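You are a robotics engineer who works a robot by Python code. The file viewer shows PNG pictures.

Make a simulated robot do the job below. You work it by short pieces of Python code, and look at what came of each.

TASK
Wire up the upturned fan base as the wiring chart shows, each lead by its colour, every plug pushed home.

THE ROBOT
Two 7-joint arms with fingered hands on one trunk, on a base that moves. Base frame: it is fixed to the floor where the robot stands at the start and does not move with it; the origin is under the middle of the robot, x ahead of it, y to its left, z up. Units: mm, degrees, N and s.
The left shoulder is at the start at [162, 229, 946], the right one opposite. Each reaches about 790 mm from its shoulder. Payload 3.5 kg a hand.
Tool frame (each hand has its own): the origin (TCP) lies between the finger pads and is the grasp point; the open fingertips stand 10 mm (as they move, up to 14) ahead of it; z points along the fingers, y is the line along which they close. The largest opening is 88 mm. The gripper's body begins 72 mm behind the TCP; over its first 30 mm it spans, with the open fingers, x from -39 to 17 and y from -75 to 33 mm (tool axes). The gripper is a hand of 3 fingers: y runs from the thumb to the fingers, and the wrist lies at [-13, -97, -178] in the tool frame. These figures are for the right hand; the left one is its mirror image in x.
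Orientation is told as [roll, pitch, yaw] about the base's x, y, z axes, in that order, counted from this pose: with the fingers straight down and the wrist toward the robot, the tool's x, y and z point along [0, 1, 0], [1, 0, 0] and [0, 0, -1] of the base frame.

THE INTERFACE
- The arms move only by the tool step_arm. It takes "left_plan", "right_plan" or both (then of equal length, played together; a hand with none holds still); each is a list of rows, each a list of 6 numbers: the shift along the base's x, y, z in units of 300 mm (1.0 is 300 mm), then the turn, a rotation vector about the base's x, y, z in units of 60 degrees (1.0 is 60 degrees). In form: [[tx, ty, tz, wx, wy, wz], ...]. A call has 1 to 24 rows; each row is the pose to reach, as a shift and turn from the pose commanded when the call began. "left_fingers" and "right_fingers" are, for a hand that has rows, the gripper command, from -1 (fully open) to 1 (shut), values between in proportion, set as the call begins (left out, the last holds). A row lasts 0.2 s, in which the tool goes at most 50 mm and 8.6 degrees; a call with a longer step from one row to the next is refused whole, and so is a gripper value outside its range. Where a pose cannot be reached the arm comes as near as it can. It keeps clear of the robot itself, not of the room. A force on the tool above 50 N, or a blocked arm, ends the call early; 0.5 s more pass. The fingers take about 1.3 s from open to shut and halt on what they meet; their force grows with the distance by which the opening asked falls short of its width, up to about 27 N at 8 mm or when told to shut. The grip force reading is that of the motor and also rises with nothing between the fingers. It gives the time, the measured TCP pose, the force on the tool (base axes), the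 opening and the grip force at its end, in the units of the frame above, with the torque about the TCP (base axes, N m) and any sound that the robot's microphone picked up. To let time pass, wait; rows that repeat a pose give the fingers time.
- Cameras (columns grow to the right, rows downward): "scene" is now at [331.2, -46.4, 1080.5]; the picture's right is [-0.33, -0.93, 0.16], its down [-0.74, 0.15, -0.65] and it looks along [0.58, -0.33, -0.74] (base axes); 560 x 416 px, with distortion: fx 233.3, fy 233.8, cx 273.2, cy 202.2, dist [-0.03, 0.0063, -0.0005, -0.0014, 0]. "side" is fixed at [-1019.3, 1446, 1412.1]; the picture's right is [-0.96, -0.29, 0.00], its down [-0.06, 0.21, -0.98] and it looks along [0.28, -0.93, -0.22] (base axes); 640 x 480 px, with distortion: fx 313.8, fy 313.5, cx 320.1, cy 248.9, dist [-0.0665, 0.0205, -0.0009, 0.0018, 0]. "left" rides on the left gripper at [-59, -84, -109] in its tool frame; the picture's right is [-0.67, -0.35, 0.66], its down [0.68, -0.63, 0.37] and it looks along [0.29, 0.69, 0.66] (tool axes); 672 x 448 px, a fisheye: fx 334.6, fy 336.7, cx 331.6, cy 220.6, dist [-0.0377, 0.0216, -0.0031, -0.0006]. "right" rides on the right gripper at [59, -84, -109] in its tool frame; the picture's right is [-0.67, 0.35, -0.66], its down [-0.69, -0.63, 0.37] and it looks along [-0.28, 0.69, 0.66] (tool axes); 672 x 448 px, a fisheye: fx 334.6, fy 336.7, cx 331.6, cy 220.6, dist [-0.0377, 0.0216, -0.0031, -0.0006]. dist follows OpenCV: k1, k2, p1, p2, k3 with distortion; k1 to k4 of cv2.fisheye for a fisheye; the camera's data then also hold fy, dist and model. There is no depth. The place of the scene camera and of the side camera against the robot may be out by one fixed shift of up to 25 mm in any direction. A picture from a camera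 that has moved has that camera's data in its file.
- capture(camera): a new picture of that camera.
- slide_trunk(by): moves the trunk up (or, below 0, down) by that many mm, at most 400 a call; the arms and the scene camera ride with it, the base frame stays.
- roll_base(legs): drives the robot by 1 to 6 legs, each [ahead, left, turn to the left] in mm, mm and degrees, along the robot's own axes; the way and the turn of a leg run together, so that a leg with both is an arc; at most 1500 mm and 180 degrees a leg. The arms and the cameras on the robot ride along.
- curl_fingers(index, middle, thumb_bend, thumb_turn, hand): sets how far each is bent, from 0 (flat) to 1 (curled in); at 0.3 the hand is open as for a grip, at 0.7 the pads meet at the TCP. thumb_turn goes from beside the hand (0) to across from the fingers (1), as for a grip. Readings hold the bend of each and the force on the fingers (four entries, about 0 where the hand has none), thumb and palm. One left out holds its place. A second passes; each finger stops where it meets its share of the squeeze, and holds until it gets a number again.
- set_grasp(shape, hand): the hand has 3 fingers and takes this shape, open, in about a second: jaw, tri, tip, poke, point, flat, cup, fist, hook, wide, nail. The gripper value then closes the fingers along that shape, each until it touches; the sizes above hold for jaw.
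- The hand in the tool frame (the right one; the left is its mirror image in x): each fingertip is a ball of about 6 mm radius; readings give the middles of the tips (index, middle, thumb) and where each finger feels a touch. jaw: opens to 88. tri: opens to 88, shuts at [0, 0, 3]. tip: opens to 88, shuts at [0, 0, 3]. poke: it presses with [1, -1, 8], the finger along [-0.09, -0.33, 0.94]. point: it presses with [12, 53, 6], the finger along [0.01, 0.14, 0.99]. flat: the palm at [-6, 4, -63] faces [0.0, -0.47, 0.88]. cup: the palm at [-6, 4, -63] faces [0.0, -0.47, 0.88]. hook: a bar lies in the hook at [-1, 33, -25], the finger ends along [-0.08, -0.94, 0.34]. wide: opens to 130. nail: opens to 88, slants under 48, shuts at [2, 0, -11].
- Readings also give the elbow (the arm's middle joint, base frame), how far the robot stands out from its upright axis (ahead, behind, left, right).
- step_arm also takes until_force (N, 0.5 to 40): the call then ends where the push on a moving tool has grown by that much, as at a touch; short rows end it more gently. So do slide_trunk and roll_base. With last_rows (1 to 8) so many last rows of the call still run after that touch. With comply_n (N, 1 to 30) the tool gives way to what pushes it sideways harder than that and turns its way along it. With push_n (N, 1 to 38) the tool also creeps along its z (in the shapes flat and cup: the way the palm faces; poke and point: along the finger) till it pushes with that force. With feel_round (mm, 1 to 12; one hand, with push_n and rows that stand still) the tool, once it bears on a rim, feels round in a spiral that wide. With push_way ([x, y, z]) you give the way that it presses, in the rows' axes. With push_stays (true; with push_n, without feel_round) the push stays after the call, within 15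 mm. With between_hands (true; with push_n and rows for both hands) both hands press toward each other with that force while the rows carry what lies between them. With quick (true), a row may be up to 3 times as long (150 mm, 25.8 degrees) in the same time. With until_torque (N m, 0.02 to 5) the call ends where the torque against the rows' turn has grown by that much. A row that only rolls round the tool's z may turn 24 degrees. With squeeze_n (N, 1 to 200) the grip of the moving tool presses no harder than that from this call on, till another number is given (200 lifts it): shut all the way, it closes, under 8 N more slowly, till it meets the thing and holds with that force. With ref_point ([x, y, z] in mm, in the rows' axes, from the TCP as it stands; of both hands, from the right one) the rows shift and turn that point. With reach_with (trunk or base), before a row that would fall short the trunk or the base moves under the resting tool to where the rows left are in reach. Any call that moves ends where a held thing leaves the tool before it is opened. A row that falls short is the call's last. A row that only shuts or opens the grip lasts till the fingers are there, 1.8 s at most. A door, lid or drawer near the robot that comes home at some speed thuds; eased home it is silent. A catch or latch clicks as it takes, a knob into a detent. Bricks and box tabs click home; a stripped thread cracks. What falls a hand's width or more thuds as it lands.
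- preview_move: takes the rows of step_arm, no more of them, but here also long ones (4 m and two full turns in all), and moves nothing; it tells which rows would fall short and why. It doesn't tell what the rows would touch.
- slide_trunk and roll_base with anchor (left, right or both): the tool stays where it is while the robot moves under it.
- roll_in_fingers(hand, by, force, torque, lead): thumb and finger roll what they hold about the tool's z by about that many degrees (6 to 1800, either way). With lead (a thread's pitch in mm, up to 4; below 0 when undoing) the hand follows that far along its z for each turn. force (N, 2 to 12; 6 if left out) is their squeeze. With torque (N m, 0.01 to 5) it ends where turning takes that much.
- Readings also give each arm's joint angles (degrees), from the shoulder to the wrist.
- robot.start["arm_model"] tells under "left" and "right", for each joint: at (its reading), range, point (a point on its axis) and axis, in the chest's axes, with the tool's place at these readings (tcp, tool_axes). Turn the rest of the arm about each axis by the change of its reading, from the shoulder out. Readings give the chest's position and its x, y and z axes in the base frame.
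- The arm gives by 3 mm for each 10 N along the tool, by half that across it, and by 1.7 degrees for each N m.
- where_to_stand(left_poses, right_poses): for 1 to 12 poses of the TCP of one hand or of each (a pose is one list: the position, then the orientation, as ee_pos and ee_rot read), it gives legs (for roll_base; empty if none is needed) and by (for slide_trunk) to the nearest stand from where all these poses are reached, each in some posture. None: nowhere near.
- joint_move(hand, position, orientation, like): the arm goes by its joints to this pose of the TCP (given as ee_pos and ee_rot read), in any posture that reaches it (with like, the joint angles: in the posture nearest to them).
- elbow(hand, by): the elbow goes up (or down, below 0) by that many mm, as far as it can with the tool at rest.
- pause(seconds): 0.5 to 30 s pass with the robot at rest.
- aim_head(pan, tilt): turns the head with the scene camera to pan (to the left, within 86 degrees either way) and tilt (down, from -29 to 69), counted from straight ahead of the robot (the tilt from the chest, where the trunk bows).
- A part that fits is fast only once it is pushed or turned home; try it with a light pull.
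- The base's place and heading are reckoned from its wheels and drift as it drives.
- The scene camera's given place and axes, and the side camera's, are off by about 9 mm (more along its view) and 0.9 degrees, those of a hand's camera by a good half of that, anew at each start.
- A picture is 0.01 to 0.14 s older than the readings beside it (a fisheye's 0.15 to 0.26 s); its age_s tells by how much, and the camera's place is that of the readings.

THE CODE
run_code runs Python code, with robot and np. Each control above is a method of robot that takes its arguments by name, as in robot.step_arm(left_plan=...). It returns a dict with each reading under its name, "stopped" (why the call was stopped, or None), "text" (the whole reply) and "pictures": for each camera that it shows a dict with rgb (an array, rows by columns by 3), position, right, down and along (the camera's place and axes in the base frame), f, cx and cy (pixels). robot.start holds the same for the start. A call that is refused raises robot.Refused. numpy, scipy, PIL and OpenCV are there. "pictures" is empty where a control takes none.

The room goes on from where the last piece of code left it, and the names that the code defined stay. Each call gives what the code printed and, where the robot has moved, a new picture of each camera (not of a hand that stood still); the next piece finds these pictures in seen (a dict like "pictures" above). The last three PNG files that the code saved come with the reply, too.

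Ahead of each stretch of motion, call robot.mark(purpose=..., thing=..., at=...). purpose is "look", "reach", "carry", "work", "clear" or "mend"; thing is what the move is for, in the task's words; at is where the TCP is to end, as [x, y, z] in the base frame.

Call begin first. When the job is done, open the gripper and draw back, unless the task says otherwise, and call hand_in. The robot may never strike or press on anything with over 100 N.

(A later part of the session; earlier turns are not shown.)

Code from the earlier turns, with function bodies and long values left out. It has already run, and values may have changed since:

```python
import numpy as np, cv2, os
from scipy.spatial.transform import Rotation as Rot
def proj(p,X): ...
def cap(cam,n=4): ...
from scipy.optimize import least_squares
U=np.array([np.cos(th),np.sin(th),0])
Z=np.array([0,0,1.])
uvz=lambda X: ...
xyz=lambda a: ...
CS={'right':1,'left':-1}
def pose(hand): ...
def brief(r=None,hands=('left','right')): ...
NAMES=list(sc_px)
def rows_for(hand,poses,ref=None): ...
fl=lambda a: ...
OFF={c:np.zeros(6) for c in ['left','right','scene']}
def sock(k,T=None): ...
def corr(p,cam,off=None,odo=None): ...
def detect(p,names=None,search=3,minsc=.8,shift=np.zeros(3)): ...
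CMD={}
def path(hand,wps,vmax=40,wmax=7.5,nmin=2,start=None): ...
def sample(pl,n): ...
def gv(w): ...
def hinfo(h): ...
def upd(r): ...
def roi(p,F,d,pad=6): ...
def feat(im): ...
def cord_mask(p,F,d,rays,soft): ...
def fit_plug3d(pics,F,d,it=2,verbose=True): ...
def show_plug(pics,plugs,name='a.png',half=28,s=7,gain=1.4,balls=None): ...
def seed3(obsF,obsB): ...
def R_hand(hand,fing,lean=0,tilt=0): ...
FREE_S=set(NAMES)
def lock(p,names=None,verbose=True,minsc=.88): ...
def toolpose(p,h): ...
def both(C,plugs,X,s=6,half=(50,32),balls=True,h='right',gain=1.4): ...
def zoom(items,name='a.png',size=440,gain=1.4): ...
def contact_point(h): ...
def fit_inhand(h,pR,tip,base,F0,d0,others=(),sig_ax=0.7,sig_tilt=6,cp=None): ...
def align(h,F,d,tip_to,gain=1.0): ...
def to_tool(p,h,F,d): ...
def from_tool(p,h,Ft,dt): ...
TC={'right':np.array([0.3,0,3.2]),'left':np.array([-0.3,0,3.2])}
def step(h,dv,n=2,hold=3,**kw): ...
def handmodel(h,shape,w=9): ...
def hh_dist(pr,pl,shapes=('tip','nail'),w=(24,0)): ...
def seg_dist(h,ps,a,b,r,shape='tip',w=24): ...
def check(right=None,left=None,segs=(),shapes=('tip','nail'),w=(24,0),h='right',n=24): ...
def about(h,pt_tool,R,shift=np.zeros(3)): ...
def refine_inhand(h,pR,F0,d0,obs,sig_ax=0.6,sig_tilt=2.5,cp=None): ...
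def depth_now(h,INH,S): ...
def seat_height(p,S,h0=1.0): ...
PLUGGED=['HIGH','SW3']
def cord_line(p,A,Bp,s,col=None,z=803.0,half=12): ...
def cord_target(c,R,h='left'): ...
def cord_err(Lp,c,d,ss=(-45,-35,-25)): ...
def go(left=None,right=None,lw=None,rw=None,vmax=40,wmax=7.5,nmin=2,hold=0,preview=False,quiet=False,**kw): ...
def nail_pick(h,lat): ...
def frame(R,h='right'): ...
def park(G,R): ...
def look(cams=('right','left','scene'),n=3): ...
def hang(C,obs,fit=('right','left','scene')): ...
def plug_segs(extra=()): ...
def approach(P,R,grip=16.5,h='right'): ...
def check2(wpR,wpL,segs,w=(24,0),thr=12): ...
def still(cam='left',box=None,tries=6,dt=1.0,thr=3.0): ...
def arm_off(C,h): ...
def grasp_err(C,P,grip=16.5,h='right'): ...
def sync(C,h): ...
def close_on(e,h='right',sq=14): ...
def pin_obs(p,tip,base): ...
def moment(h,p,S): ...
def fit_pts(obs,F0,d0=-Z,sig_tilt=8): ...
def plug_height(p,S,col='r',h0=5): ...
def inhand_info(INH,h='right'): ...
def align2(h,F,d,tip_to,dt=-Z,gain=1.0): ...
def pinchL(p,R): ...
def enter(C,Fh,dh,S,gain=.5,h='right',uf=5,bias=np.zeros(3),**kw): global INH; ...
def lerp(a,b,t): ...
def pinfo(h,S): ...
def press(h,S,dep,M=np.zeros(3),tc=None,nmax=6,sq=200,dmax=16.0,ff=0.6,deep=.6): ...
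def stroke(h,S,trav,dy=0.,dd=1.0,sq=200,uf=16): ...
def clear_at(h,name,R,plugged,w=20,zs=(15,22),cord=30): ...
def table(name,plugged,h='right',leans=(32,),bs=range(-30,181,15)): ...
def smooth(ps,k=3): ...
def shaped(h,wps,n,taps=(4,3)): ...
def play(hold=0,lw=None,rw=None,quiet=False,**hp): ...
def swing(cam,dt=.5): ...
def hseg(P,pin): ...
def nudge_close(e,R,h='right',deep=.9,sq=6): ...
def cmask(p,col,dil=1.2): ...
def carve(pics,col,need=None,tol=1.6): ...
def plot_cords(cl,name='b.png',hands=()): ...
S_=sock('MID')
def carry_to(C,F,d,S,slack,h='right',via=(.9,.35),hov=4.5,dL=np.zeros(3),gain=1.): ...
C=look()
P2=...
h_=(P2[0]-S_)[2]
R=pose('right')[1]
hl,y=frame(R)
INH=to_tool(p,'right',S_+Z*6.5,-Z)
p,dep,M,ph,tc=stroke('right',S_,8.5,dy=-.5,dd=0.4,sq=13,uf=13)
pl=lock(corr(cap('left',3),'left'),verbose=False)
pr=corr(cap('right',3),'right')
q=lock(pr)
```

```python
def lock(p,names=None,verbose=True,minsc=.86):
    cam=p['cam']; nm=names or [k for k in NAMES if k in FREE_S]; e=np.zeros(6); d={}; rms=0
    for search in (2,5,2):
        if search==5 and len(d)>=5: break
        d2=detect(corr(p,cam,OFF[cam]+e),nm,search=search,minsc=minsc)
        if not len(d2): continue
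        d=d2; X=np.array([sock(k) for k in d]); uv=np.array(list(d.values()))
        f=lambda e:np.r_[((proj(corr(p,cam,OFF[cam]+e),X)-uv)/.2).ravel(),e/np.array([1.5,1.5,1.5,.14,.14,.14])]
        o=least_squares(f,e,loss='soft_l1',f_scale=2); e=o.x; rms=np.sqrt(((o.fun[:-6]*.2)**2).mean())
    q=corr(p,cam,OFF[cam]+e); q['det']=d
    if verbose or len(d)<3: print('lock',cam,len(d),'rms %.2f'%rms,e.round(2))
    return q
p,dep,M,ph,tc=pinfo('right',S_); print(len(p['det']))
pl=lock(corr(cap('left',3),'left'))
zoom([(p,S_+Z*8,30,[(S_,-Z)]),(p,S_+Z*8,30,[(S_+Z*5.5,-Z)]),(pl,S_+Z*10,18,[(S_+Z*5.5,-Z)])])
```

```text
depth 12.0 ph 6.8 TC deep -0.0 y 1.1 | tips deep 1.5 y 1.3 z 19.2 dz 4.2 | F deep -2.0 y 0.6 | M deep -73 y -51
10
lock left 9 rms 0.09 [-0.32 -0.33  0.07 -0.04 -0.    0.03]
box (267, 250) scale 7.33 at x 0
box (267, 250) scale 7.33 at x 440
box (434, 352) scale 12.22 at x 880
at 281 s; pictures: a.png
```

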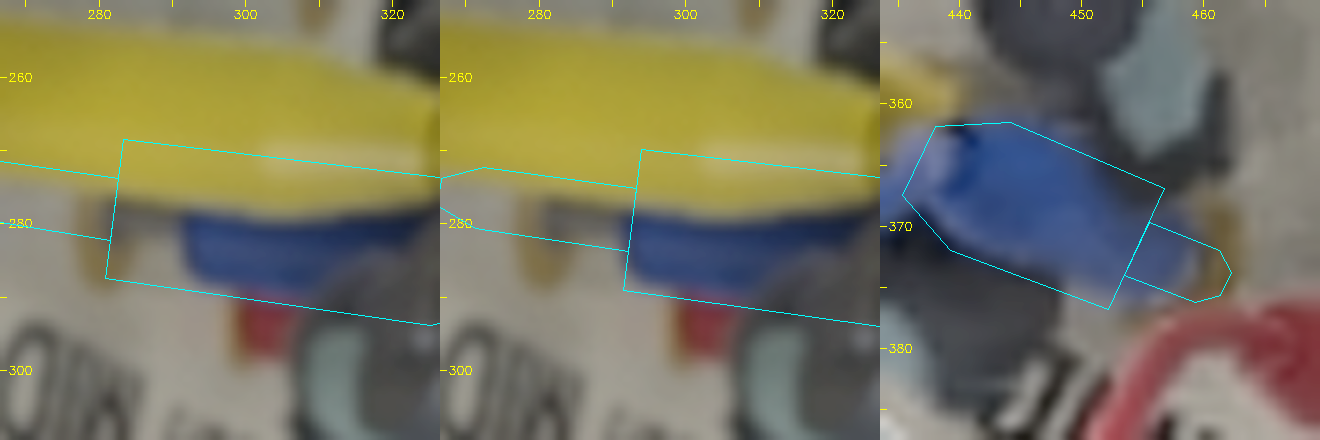

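```python
robot.mark(purpose='mend',thing='pinch on the neck of the blue plug in MID',at=list(map(float,pose('right')[0]+Z*14)))
hl,y=frame(pose('right')[1])
dv=Z*16.2-hl*.3
rows=[fl(np.r_[dv*t/300,0,0,0]) for t in (.15,.35,.7,1,1,1)]
r=upd(robot.step_arm(right_plan=rows,right_fingers=gv(14),squeeze_n=6)); CMD.pop('right',None); brief(r,['right']); hinfo('right')
C=look()
e0=grasp_err(C,(S_+Z*6,-Z),25.5)
zoom([(C['right'],S_+Z*20,40,[(S_+Z*6,-Z)]),(C['left'],S_+Z*20,24,[(S_+Z*6,-Z)])],size=650)
```

```text
right uvz [607.8  59.4 932.6] rot [-35.9, -4.4, 130.9] F [-0.5  0.7 -0.5] w 13.9 gf 0.1 q [ 63.  45. -38.  96. 146. -99. -78.] el [ 473. -276. 1004.]
{'grip_width': 13.9, 'grip_force': 0.1, 'finger forces': [0.0, 0.0, 0.0, 0.0, 0.1, 0.0], 'fingertips': [[0.2, 13.0, 3.1], [-7.2, -3.6, -39.9], [0.0, -14.1, 3.2]], 'touch': None}
lock right 10 rms 0.13 [ 1.13 -2.54 -0.51  0.15  0.1   0.02]
lock left 10 rms 0.09 [ 0.37 -1.17 -0.53 -0.07  0.04 -0.04]
lock scene 10 rms 0.10 [ 0.81  0.79 -0.44 -0.01  0.07  0.01]
err lean 1.2 fingers -0.8 up 1.5 tips [ 0.1 -0.5  3.2]
box (257, 238) scale 8.12 at x 0
box (422, 343) scale 13.54 at x 650
at 282 s; pictures: scene, right, side, a.png
```

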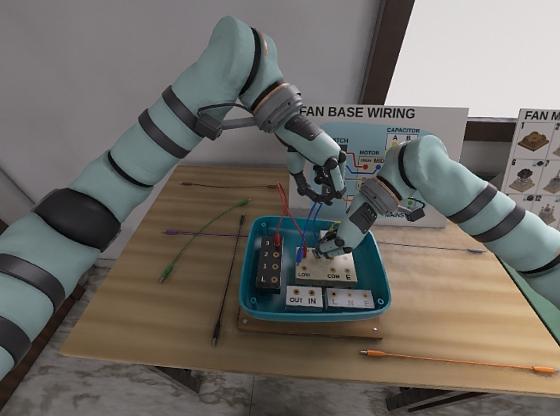

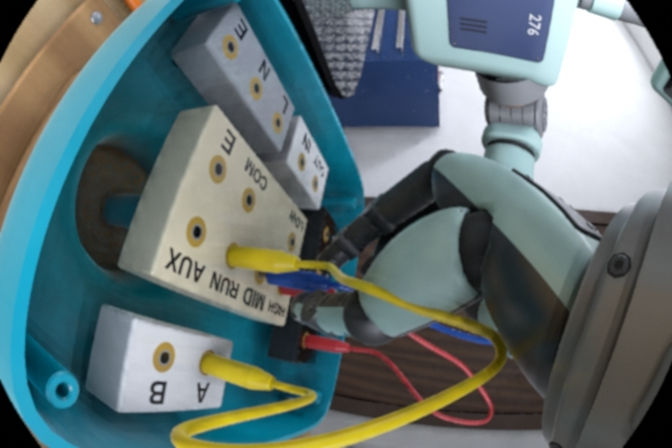

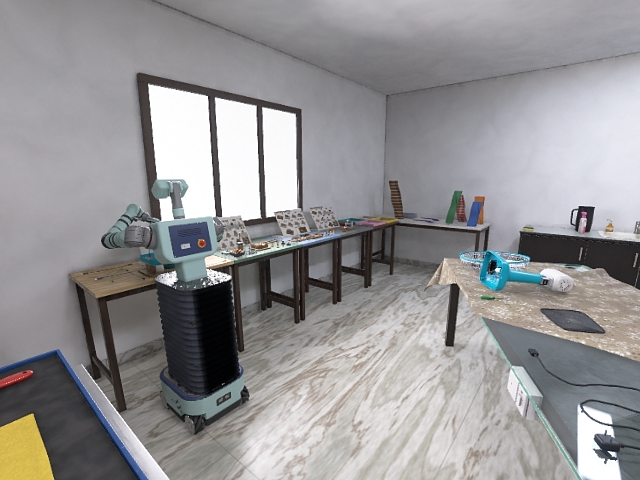

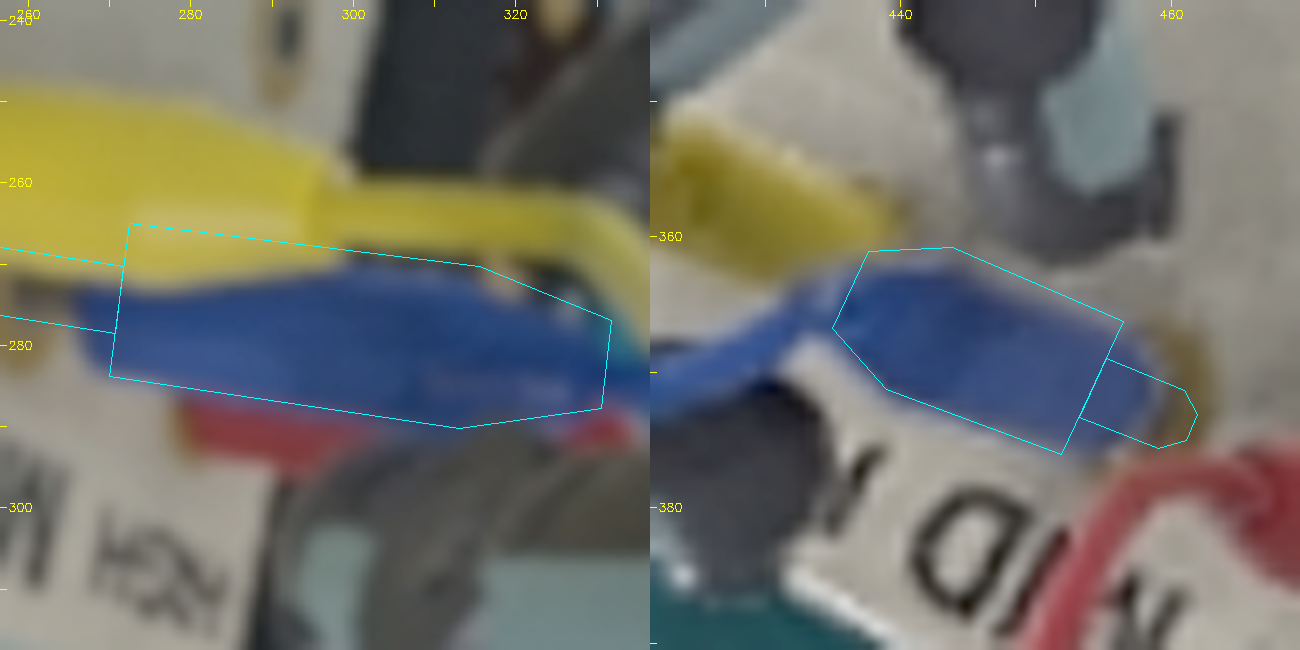

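```python
robot.mark(purpose='work',thing='blue plug into motor socket MID',at=list(map(float,pose('right')[0]-Z*7)))
r=upd(robot.step_arm(right_plan=[[0]*6]*2,right_fingers=1,squeeze_n=6)); hinfo('right')
p=lock(corr(cap('right',2),'right'),verbose=False); INH=to_tool(p,'right',S_+Z*5,-Z); inhand_info(INH)
p,dep,M,ph,tc=stroke('right',S_,10,dy=-.5,dd=0.5,sq=17,uf=14); hinfo('right')
pl=lock(corr(cap('left',3),'left'),verbose=False)
zoom([(p,S_+Z*12,36,[]),(p,S_+Z*12,36,[(S_,-Z)]),(pl,S_+Z*10,18,[(S_,-Z)])])
```

```text
{'grip_width': 0.0, 'grip_force': 6.0, 'finger forces': [7.0, 0.0, 0.0, 0.1, 6.4, 0.0], 'fingertips': [[0.4, 7.4, 4.3], [-6.9, -2.7, -45.8], [0.3, -7.8, 3.3]], 'touch': [[2.5, 4.1, 5.2], None, [0.1, -3.6, 4.1]]}
grip at 25.5, inside by 1.4, toward index -1.0, lean 35.9, ytilt -4.4
None [608.8  59.7 926.3] F [-1.8 -0.8  7.5] [20.3, 0.0, 0.1, 0.1, 16.4, 0.0] [[0.1, 3.9, 4.0], None, [0.5, -3.8, 2.6]] 284.9
   depth 15.0 ph 1.2 TC deep 1.6 y 0.8 | tips deep 2.8 y 1.0 z 25.1 dz 1.8 | F deep -1.5 y 1.3 | M deep -78 y -29
{'grip_width': 0.1, 'grip_force': 16.8, 'finger forces': [20.3, 0.0, 0.1, 0.1, 16.4, 0.0], 'fingertips': [[0.4, 7.4, 4.3], [-7.1, -2.3, -48.7], [-2.4, -6.9, 2.7]], 'touch': [[0.1, 3.9, 4.0], None, [0.5, -3.8, 2.6]]}
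box (256, 240) scale 6.11 at x 0
box (256, 240) scale 6.11 at x 440
box (433, 352) scale 12.22 at x 880
at 285 s; pictures: scene, right, side, a.png
```

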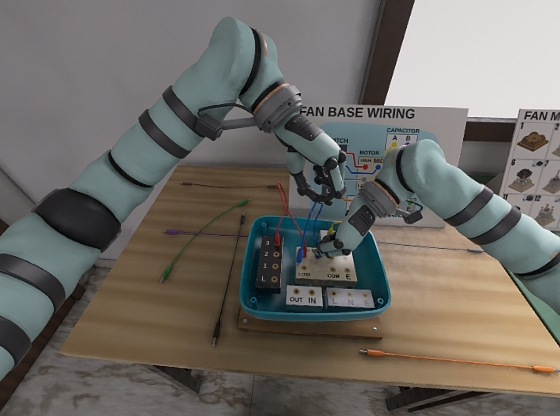

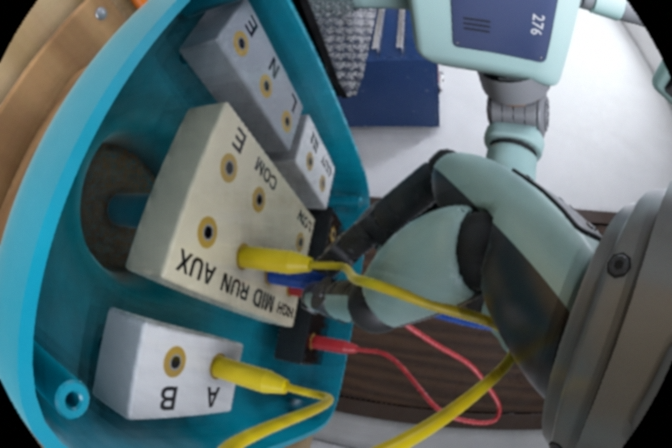

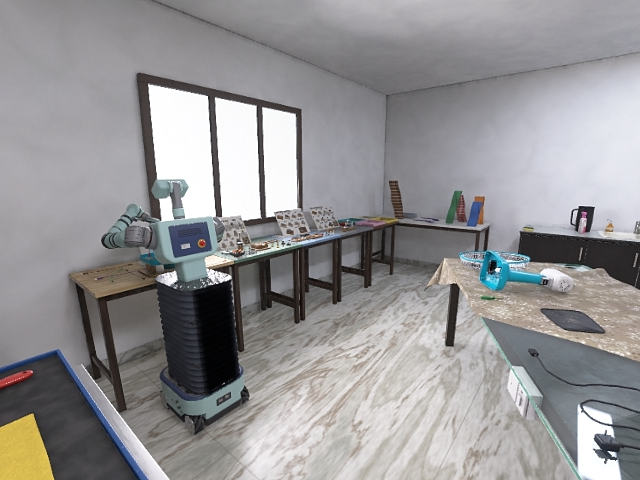

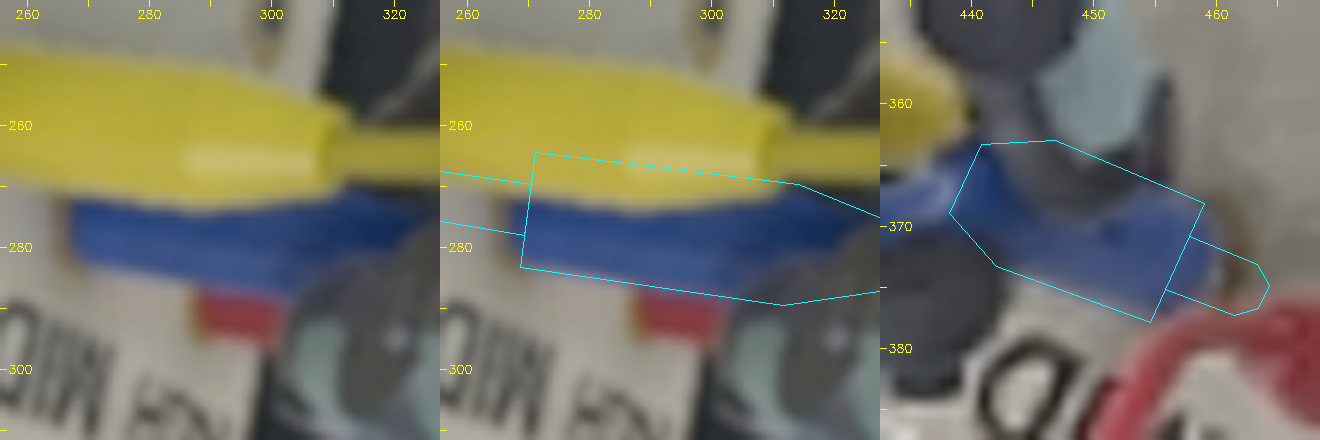

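```python
p,dep,M,ph,tc=stroke('right',S_,3.0,dy=-.5,dd=0,sq=17,uf=6); hinfo('right')
pl=lock(corr(cap('left',3),'left'),verbose=False)
zoom([(p,S_+Z*4,20,[]),(p,S_+Z*12,36,[(S_,-Z)]),(pl,S_+Z*10,18,[(S_,-Z)])])
```

```text
stopped in row 4 (right hand): the force on the tool changed by as much as was asked; the commanded pose now lies on the row's line, as far along as the tool got [606.8  58.4 927. ] F [-2.  1.  5.] [19.8, 0.1, 0.1, 0.0, 15.8, 0.1] [[0.7, 3.9, 2.9], None, [0.1, -3.9, 3.4]] 286.3
   depth 15.6 ph 0.4 TC deep 1.4 y 0.7 | tips deep 2.7 y 0.9 z 24.5 dz 1.7 | F deep 0.1 y 2.2 | M deep 22 y -4
{'grip_width': 0.1, 'grip_force': 16.7, 'finger forces': [19.8, 0.1, 0.1, 0.0, 15.8, 0.1], 'fingertips': [[0.4, 7.4, 4.3], [-7.1, -2.3, -48.7], [-2.4, -6.9, 2.7]], 'touch': [[0.7, 3.9, 2.9], None, [0.1, -3.9, 3.4]]}
box (258, 255) scale 11.0 at x 0
box (258, 241) scale 6.11 at x 440
box (433, 352) scale 12.22 at x 880
at 286 s; pictures: scene, side, a.png
```

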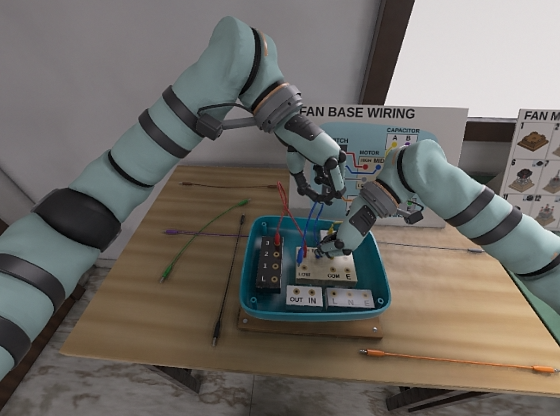

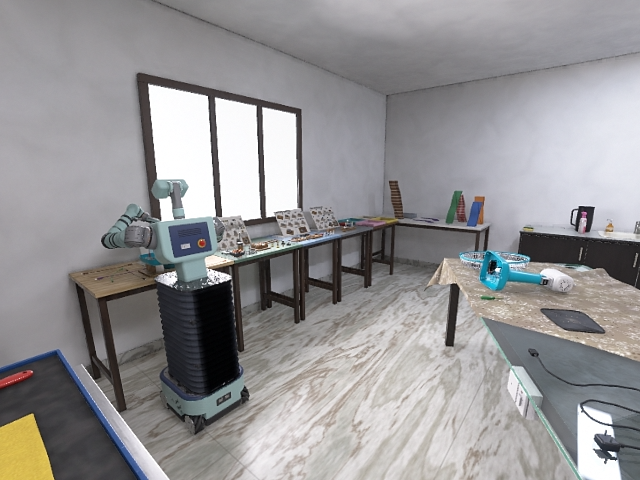

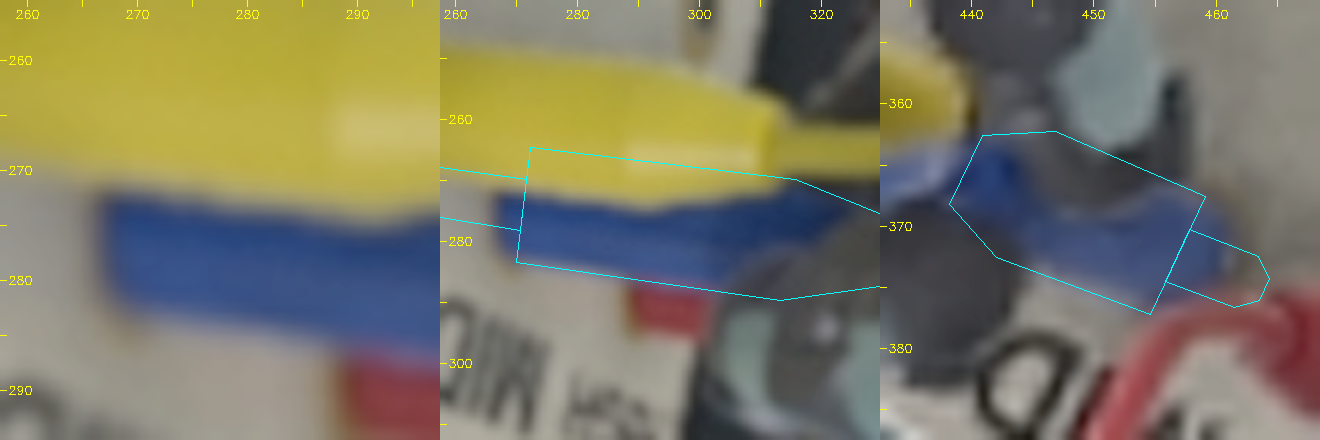

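```python
def plugged(k):
    PLUGGED.append(k); FREE_S.discard(k) if hasattr(FREE_S,'discard') else FREE_S.remove(k)
plugged('MID')
p0,R0=pose('right'); hl,y=frame(R0); CMD['right']=(p0,R0)
RS=R_hand('right',96,35); hs,ys=frame(RS); RL=R_hand('left',-98,0,17)
Gs=xyz([570,131,961])
wpR=[(p0+Z*15+hl*1,R0),(p0+Z*30+hl*15,R0),(xyz([562,42,970]),R_hand('right',138,35)),(xyz([528,85,974]),R_hand('right',112,35)),(Gs+hs*38-ys*5+Z*12,RS)]
pr=sample(path('right',wpR),20); pr=[(p0+Z*1.5,R0)]+pr
pL,RLc=CMD.get('left') or pose('left')
pl=[(pL,RLc)]*3+shaped('left',[(xyz([598,128,1046]),RL)],9)
pl+= [pl[-1]]*(len(pr)-len(pl))
off=RLc.T@(xyz([560,96,952])-pL)
for i,(a,b) in enumerate(zip(pr,pl)):
    Fp=b[0]+b[1]@off; Fp[2]=b[0][2]-110
    if i%2==0: print(i,uvz(a[0]).round(0),uvz(Fp).round(0),hh_dist(a,b,('tip','nail'),(20,0))[0],seg_dist('right',a,Fp-Z*14,Fp+Z*60,4.5,'tip',20),min((seg_dist('right',a,a_,b_,r_,'tip',14)[0],nm) for nm,a_,b_,r_ in plug_segs()))
print(robot.preview_move(right_plan=rows_for('right',pr,CMD['right']),left_plan=rows_for('left',pl,(pL,RLc)))['text'][:200])
```

```text
0 [607.  58. 928.] [560.  96. 955.] 57.7 (np.float64(21.1), 'md0') (np.float64(-0.2), 'MID')
2 [602.  51. 947.] [560.  96. 955.] 52.1 (np.float64(25.3), 'md0') (np.float64(10.1), 'MID')
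4 [589.  44. 961.] [560.  97. 954.] 44.2 (np.float64(28.2), 'md0') (np.float64(21.3), 'RUN')
6 [573.  43. 966.] [560. 101. 952.] 43.0 (np.float64(32.8), 'md0') (np.float64(33.2), 'RUN')
8 [559.  47. 970.] [561. 110. 948.] 53.2 (np.float64(39.3), 'md0') (np.float64(45.3), 'RUN')
10 [550.  58. 971.] [563. 119. 943.] 61.9 (np.float64(41.0), 'md0') (np.float64(54.1), 'MID')
12 [541.  69. 973.] [565. 127. 939.] 71.5 (np.float64(43.0), 'md0') (np.float64(62.0), 'MID')
14 [532.  81. 974.] [566. 131. 936.] 77.2 (np.float64(42.8), 'ix2') (np.float64(71.4), 'MID')
16 [529.  95. 974.] [566. 132. 936.] 75.9 (np.float64(35.3), 'ix2') (np.float64(73.8), 'HIGH')
18 [531. 111. 973.] [566. 132. 936.] 69.6 (np.float64(25.9), 'ix2') (np.float64(74.2), 'HIGH')
20 [533. 122. 973.] [566. 132. 936.] 67.0 (np.float64(23.0), 'ix2') (np.float64(76.2), 'HIGH')
every row is in reach
left fingertips at the last pose, as now bent (base frame): [[599.0, -113.0, 1054.0], [616.0, -105.0, 1089.0], [605.0, -105.0, 1052.0]]
right fingertips at the last pose, as now
at 286 s; pictures: scene, side
```

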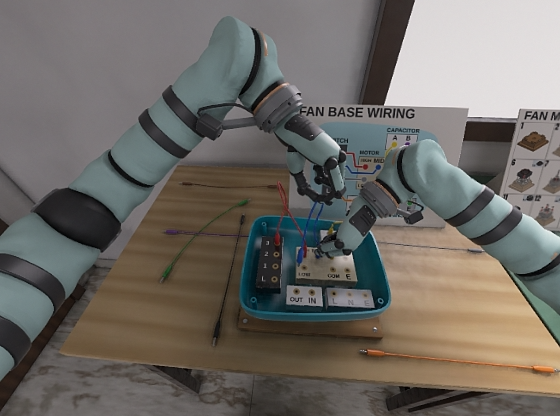

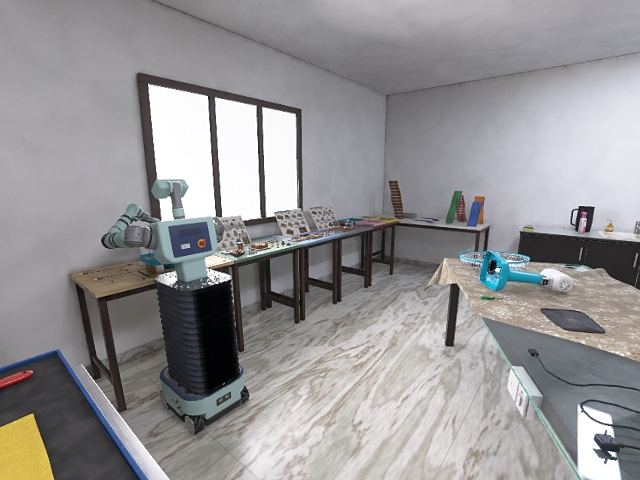

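```python
robot.mark(purpose='reach',thing='second blue plug',at=list(map(float,pr[-1][0])))
CMD['left']=(pL,RLc)
play(right=pr,left=pl,rw=20,hold=2)
C=look()
X0=xyz([566,132,950])
zoom([(C['left'],X0,30,[]),(C['scene'],X0,20,[]),(C['right'],X0,50,[])])
```

```text
right 23 max step 16 mm 3.5 deg
left 23 max step 8 mm 3.2 deg
right uvz [534.7 121.5 970.8] rot [-34.8, 0.3, 73.3] F [-0.3 -1.3 -0.5] w 23.1 gf 0.1 q [ 74.  44. -51. 139.  78. -88.  22.] el [ 496. -253. 1038.]
left uvz [ 600.   129.  1042.8] rot [0.0, -16.9, -120.7] F [-1.1 -0.5 -0.3] w 0.2 gf 5.4 q [ 70.  39. -26. 102. 131. -96.   0.] el [ 495.  464. 1022.]
lock right 8 rms 0.14 [ 0.41 -0.24  0.44  0.08  0.05  0.09]
lock left 9 rms 0.07 [ 0.37 -1.34 -1.35 -0.03  0.03 -0.05]
lock scene 2 rms 0.03 [ 0.83  0.61 -0.28 -0.04  0.05 -0.02]
box (455, 275) scale 7.33 at x 0
box (258, 238) scale 11.0 at x 440
box (252, 253) scale 4.4 at x 880
at 292 s; pictures: scene, right, left, side, a.png
```

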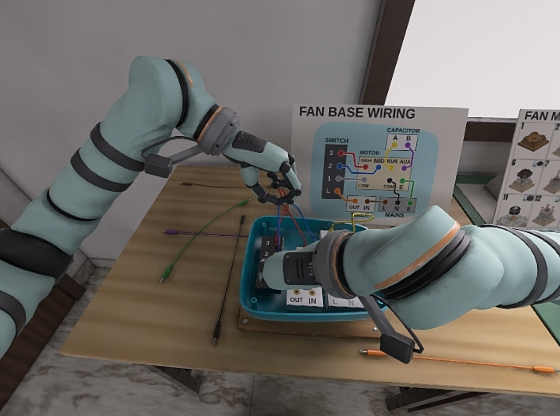

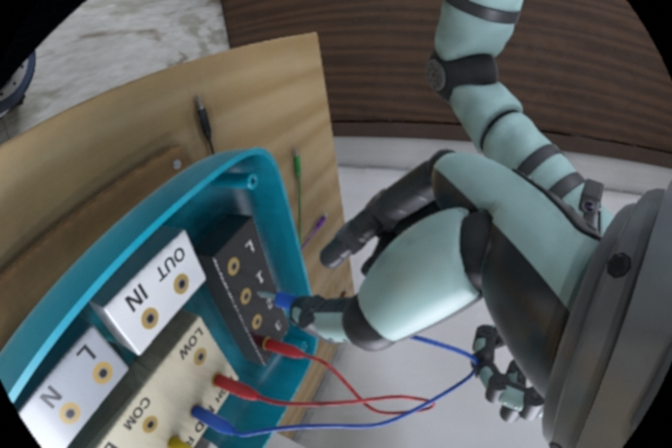

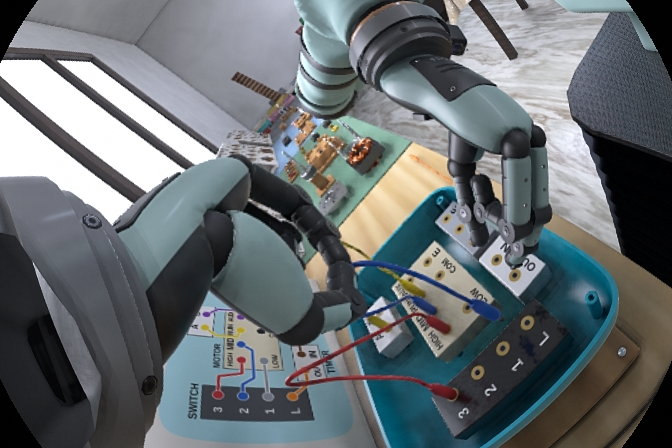

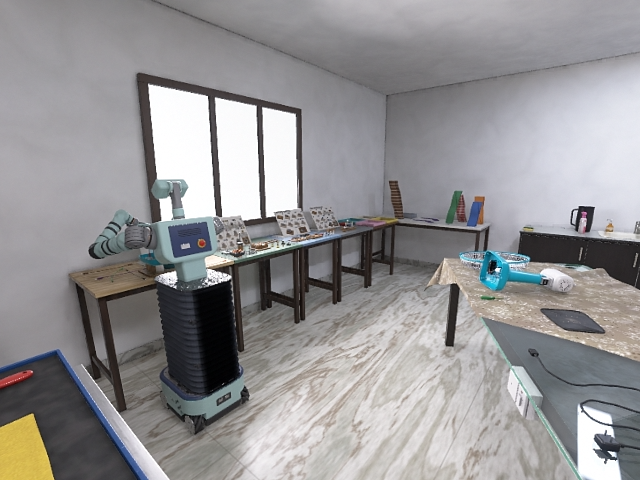

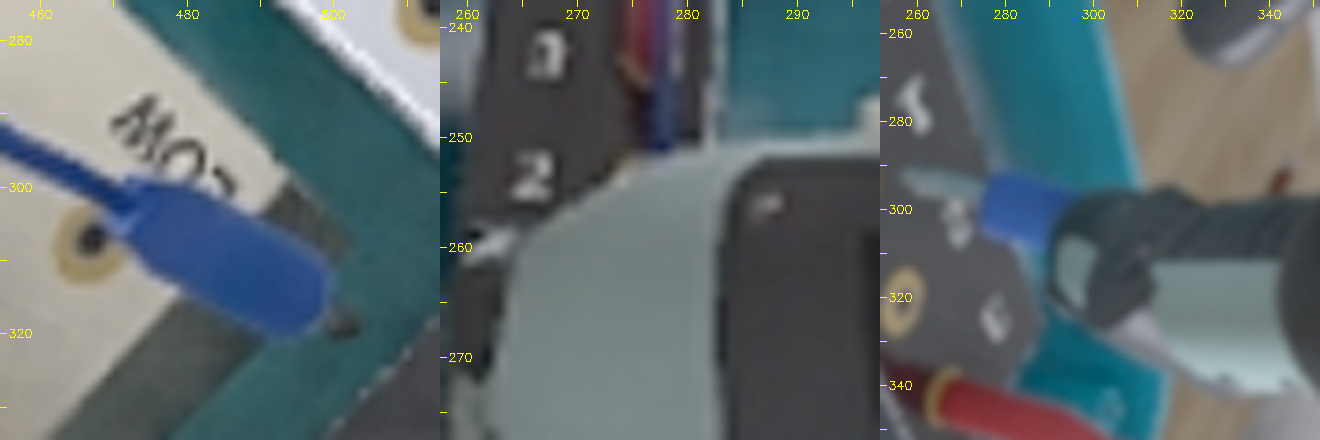

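```python
P=fit_pts([(C['left'],-13.6,(503,319.3),.7),(C['left'],8,(487.5,311.2),.5,1),(C['left'],30,(472.5,303),.7),(C['right'],-13.6,(256.5,292.5),.7),(C['right'],2,(282,299.5),.5,1),(C['right'],0,(278,298.3),1.)],xyz([566,132,936]))
def plan_grasp(C,P,R0,grip=24.5,deep=.8,h='right',match=.6,back=12):
    # turn the hand part of the way to the plug's tilt across the fingers
    hl,y=frame(R0,h); ty=np.arcsin(P[1]@y)*match; R=Rot.from_rotvec(np.cross(-Z,y)*ty).as_matrix()@R0
    sync(C,h); G=P[0]-P[1]*grip; tg=G-R@TC[h]-hl*deep
    print('in-hand lean %.1f'%np.degrees(np.arctan2((R.T@P[1])[0]*CS[h],(R.T@P[1])[2])),'ytilt %.1f'%np.degrees(np.arcsin((R.T@P[1])[1])))
    return G,R,[(tg+hl*back+Z*1.5,R),(tg,R)]
G,RG,wp=plan_grasp(C,P,RS)
check2(wp,None,plug_segs([('hang',P[0]+P[1]*14,P[0]-P[1]*30,4.5)]),w=(20,0),thr=12)
robot.mark(purpose='reach',thing='second blue plug',at=list(map(float,wp[-1][0])))
go(right=wp,vmax=12,hold=2)
C=look(('right','left'))
P2=fit_plug3d([C['right'],C['left']],*P); e=grasp_err(C,P2,24.5)
both(C,[P2],G-Z*8,half=(50,35))
```

```text
chi2 2.0 F [566.6 132.1 933.8] d [-0.113 -0.04  -0.993]
in-hand lean 41.7 ytilt -0.7
hands 29.3 ('wrist', 'ix0', 23)
  hang 3.5 ('ix2', 22) end 3.5
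right uvz [567.9 133.  959. ] rot [-34.8, 0.8, 73.3] F [-0.1 -0.1 -0.3] w 23.1 gf 0.1 q [ 72.  42. -52. 131.  76. -84.  14.] el [ 496. -244. 1028.]
lock right 8 rms 0.08 [ 0.46 -0.19 -1.16  0.11  0.03  0.11]
lock left 4 rms 0.02 [ 0.63 -0.98 -0.07  0.   -0.   -0.04]
F [567.8 133.3 933.8] d [ 0.152  0.242 -0.958] tilt 16.6
err lean 6.3 fingers -5.7 up -0.0 tips [-0.4 -0.4  2.5]
at 293 s; pictures: scene, right, side, a.png
```

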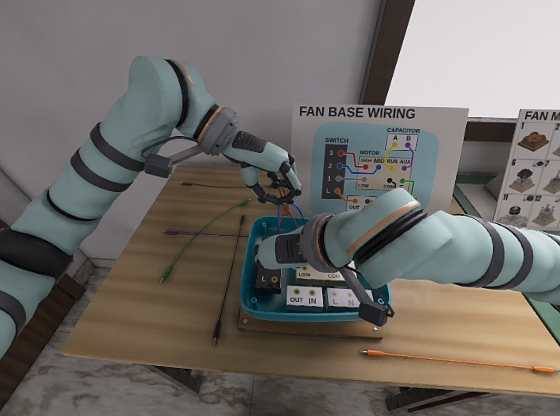

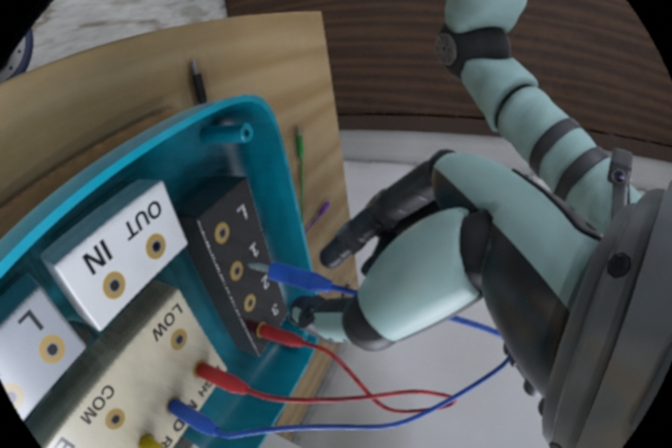

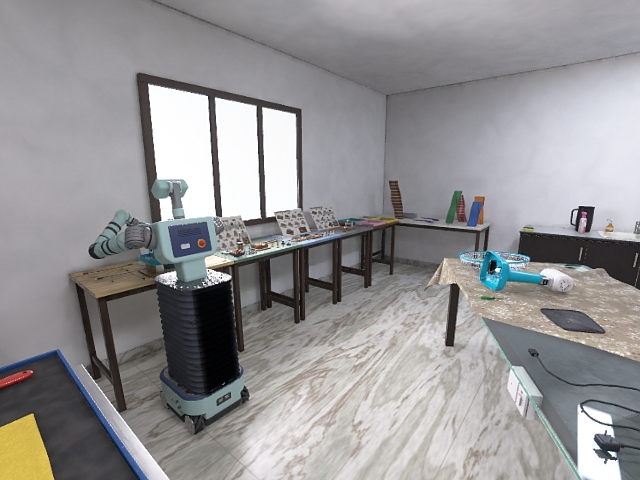

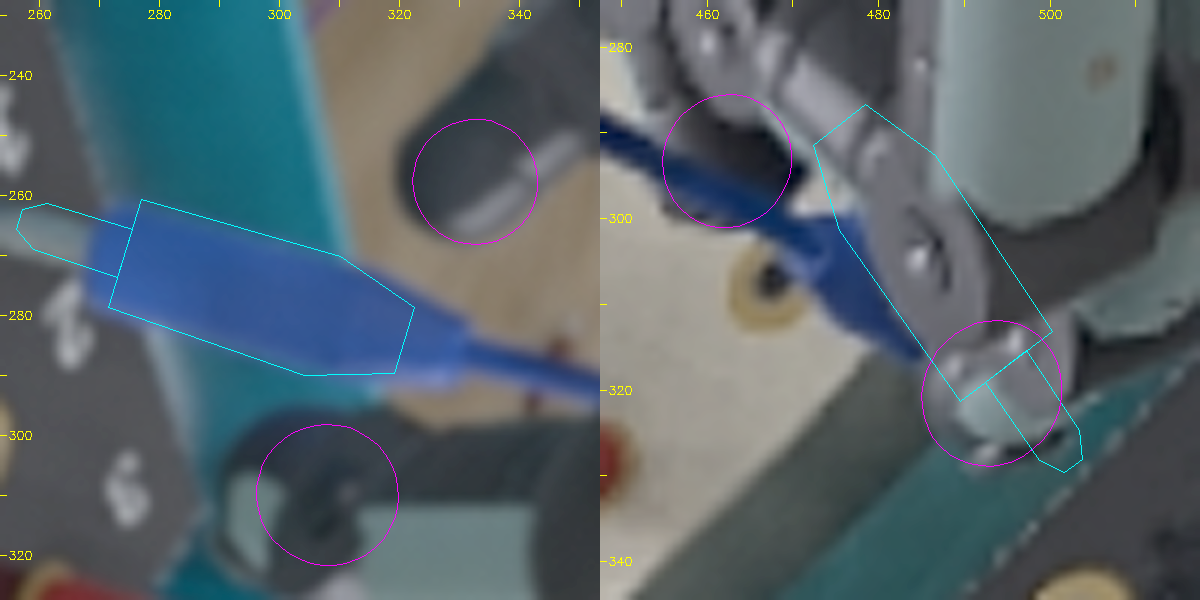

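```python
P2=fit_pts([(C['left'],30,(472.5,303.5),.7),(C['right'],30,(331.5,286),.8),(C['right'],2,(277,271.2),.4,1),(C['right'],20,(311,280.6),.4,1),(C['right'],0,(273.3,270.2),.8)],*P,sig_tilt=1.5)
e=grasp_err(C,P2,24.5); grasp_err(C,P,24.5)
both(C,[P,P2],G-Z*8,half=(50,35))
```

```text
chi2 0.9 F [567.1 132.3 933.7] d [-0.112 -0.023 -0.993]
err lean -0.2 fingers -0.8 up 0.8 tips [-0.4 -0.4  2.5]
err lean 0.4 fingers -0.5 up 0.8 tips [-0.4 -0.4  2.5]
at 293 s; pictures: a.png
```

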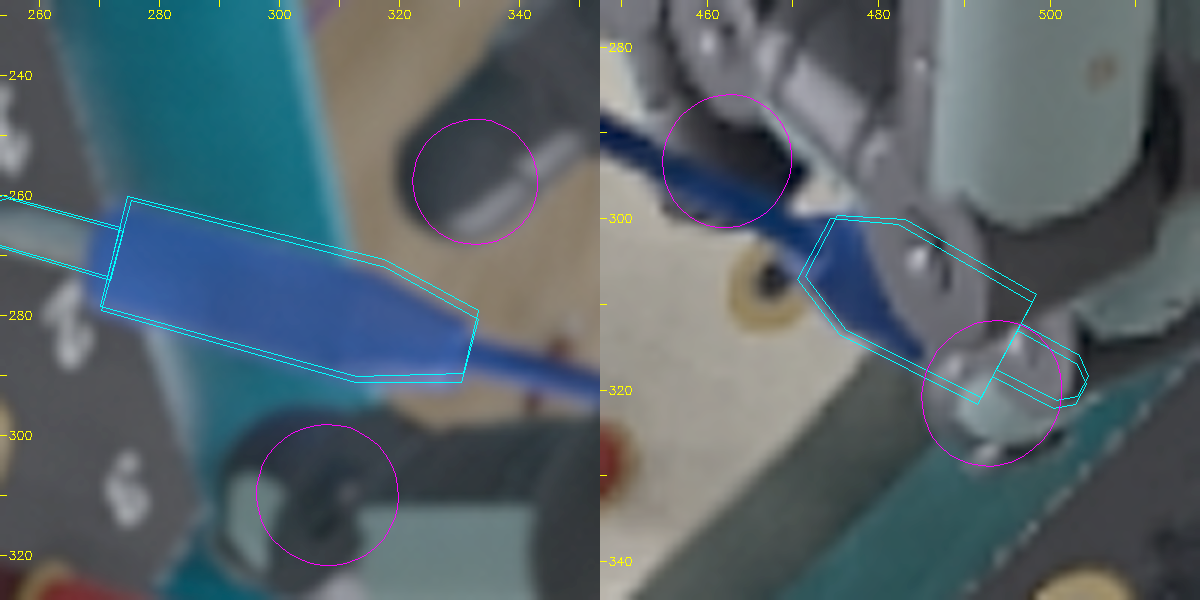

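```python
nudge_close(e,RG,deep=.6)
C=look(('right','left'))
zoom([(C['right'],np.array([282,275]),40,[P2]),(C['left'],np.array([482,308]),26,[P2])],size=600,gain=1.6)
```

```text
{'grip_width': 4.5, 'grip_force': 5.5, 'finger forces': [4.2, 0.0, 0.0, 0.0, 4.1, 0.0], 'fingertips': [[-0.2, 8.7, 2.6], [-6.4, -3.1, -42.7], [0.2, -7.9, 2.1]], 'touch': [[0.9, 4.8, 3.8], None, [-0.1, -3.0, 3.4]]}
lock right 8 rms 0.07 [ 0.2  -0.15 -0.56  0.06  0.04  0.06]
lock left 5 rms 0.02 [ 0.56 -1.05 -0.07  0.01  0.01 -0.04]
box (242, 235) scale 7.5 at x 0
box (456, 282) scale 11.54 at x 600
at 295 s; pictures: scene, right, side, a.png
```

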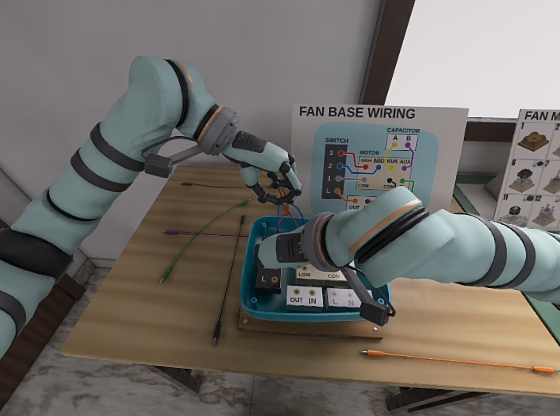

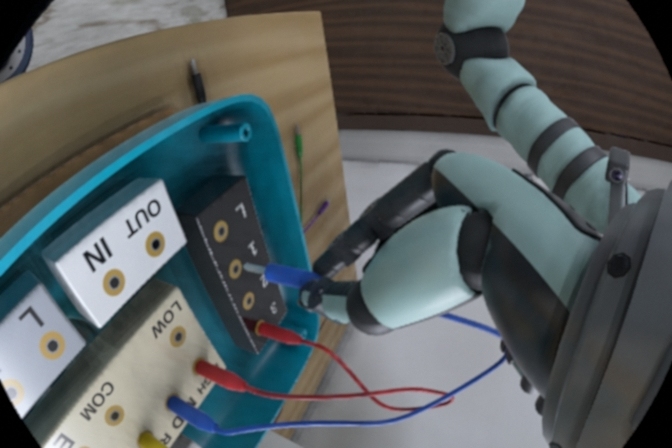

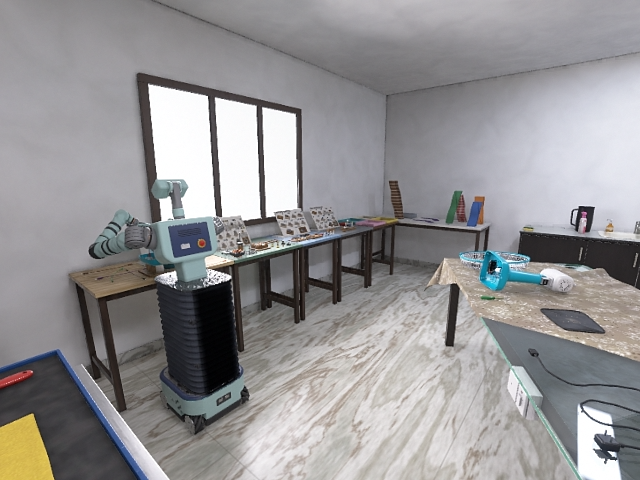

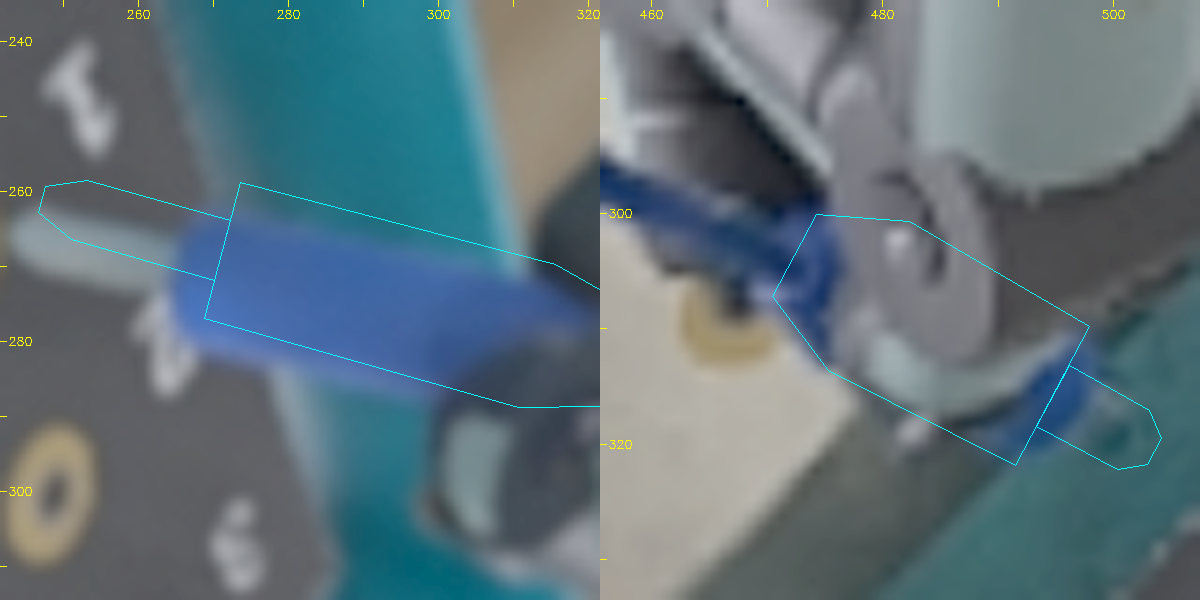

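```python
A_=np.array
F,d=refine_inhand('right',C['right'],*P2,pin_obs(C['right'],(242.7,266),(262,270))+[(C['right'],6,A_([280,274]),.4,1),(C['left'],30,A_([472,304.5]),.9),(C['left'],0,A_([492.7,315]),.9),(C['left'],-13.4,A_([501,319.5]),1.2)],sig_tilt=4,sig_ax=1.2)
INH=to_tool(C['right'],'right',F,d); inhand_info(INH); S_=sock('SW2')
wpR,wpL=carry_to(C,F,d,S_,27,via=(.8,.5),dL=-U*6)
print('long strand',np.linalg.norm(pinchL(*wpL[-1])-(sock('MID')+Z*30)))
robot.mark(purpose='carry',thing='blue plug to switch socket 2',at=list(map(float,wpR[-1][0])))
go(right=wpR,left=wpL,vmax=12,hold=2); hinfo('right')
C=look(('right','left'))
Fh,dh=from_tool(C['right'],'right',*INH); print(uvz(Fh+14*dh-S_),uvz(dh))
zoom([(C['right'],Fh-Z*3,24,[]),(C['right'],Fh-Z*3,24,[(Fh,dh)]),(C['left'],Fh+Z*6,24,[(Fh,dh)])],gain=1.7)
```

```text
chi2 5.6 tip [566.19 128.72 918.74] sd [0.38 0.38 0.4 ] d [-0.1   -0.091 -0.991] tilt 7.8 grip at 27.3
grip at 26.5, inside by -0.5, toward index -0.2, lean 41.2, ytilt -3.7
move [ 35.6   5.8 -12.5] strand now 98 seated 88
 hands (np.float64(35.3), 'palm', 'ix2') []
 hands (np.float64(38.2), 'wrist', 'ix0') []
long strand 116.9791243331213
STOPPED: stopped in row 4 (right hand): the held thing left the tool; the commanded pose is now the measured one
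left uvz [ 612.8  132.1 1030.7] rot [0.1, -16.9, -120.7] F [ 0.9 -0.7  0.4] w 0.2 gf 5.3 q [ 70.  38. -27.  99. 131. -96.  -3.] el [ 494.  461. 1018.]
right uvz [582.6 133.2 958.3] rot [-37.5, -0.7, 72.9] F [-0.2  0.2  0.4] w 0.1 gf 1.5 q [ 70.  42. -51. 130.  72. -81.  11.] el [ 491. -248. 1018.]
{'grip_width': 0.1, 'grip_force': 1.5, 'finger forces': [0.0, 0.0, 0.0, 0.0, 0.0, 0.0], 'fingertips': [[1.0, 4.4, 4.2], [-7.2, -3.7, -40.2], [0.1, -5.0, 2.9]], 'touch': None}
lock right 8 rms 0.07 [ 0.96 -0.24 -1.56  0.17  0.01 -0.06]
lock left 6 rms 0.06 [-0.47  0.01 -0.39 -0.01  0.01 -0.01]
[-24.17249578  -6.02212371  14.42636079] [-0.05846276 -0.05654781 -0.99668674]
box (237, 246) scale 9.17 at x 0
box (237, 246) scale 9.17 at x 440
box (458, 285) scale 9.17 at x 880
at 297 s; pictures: scene, right, left, side, a.png
```

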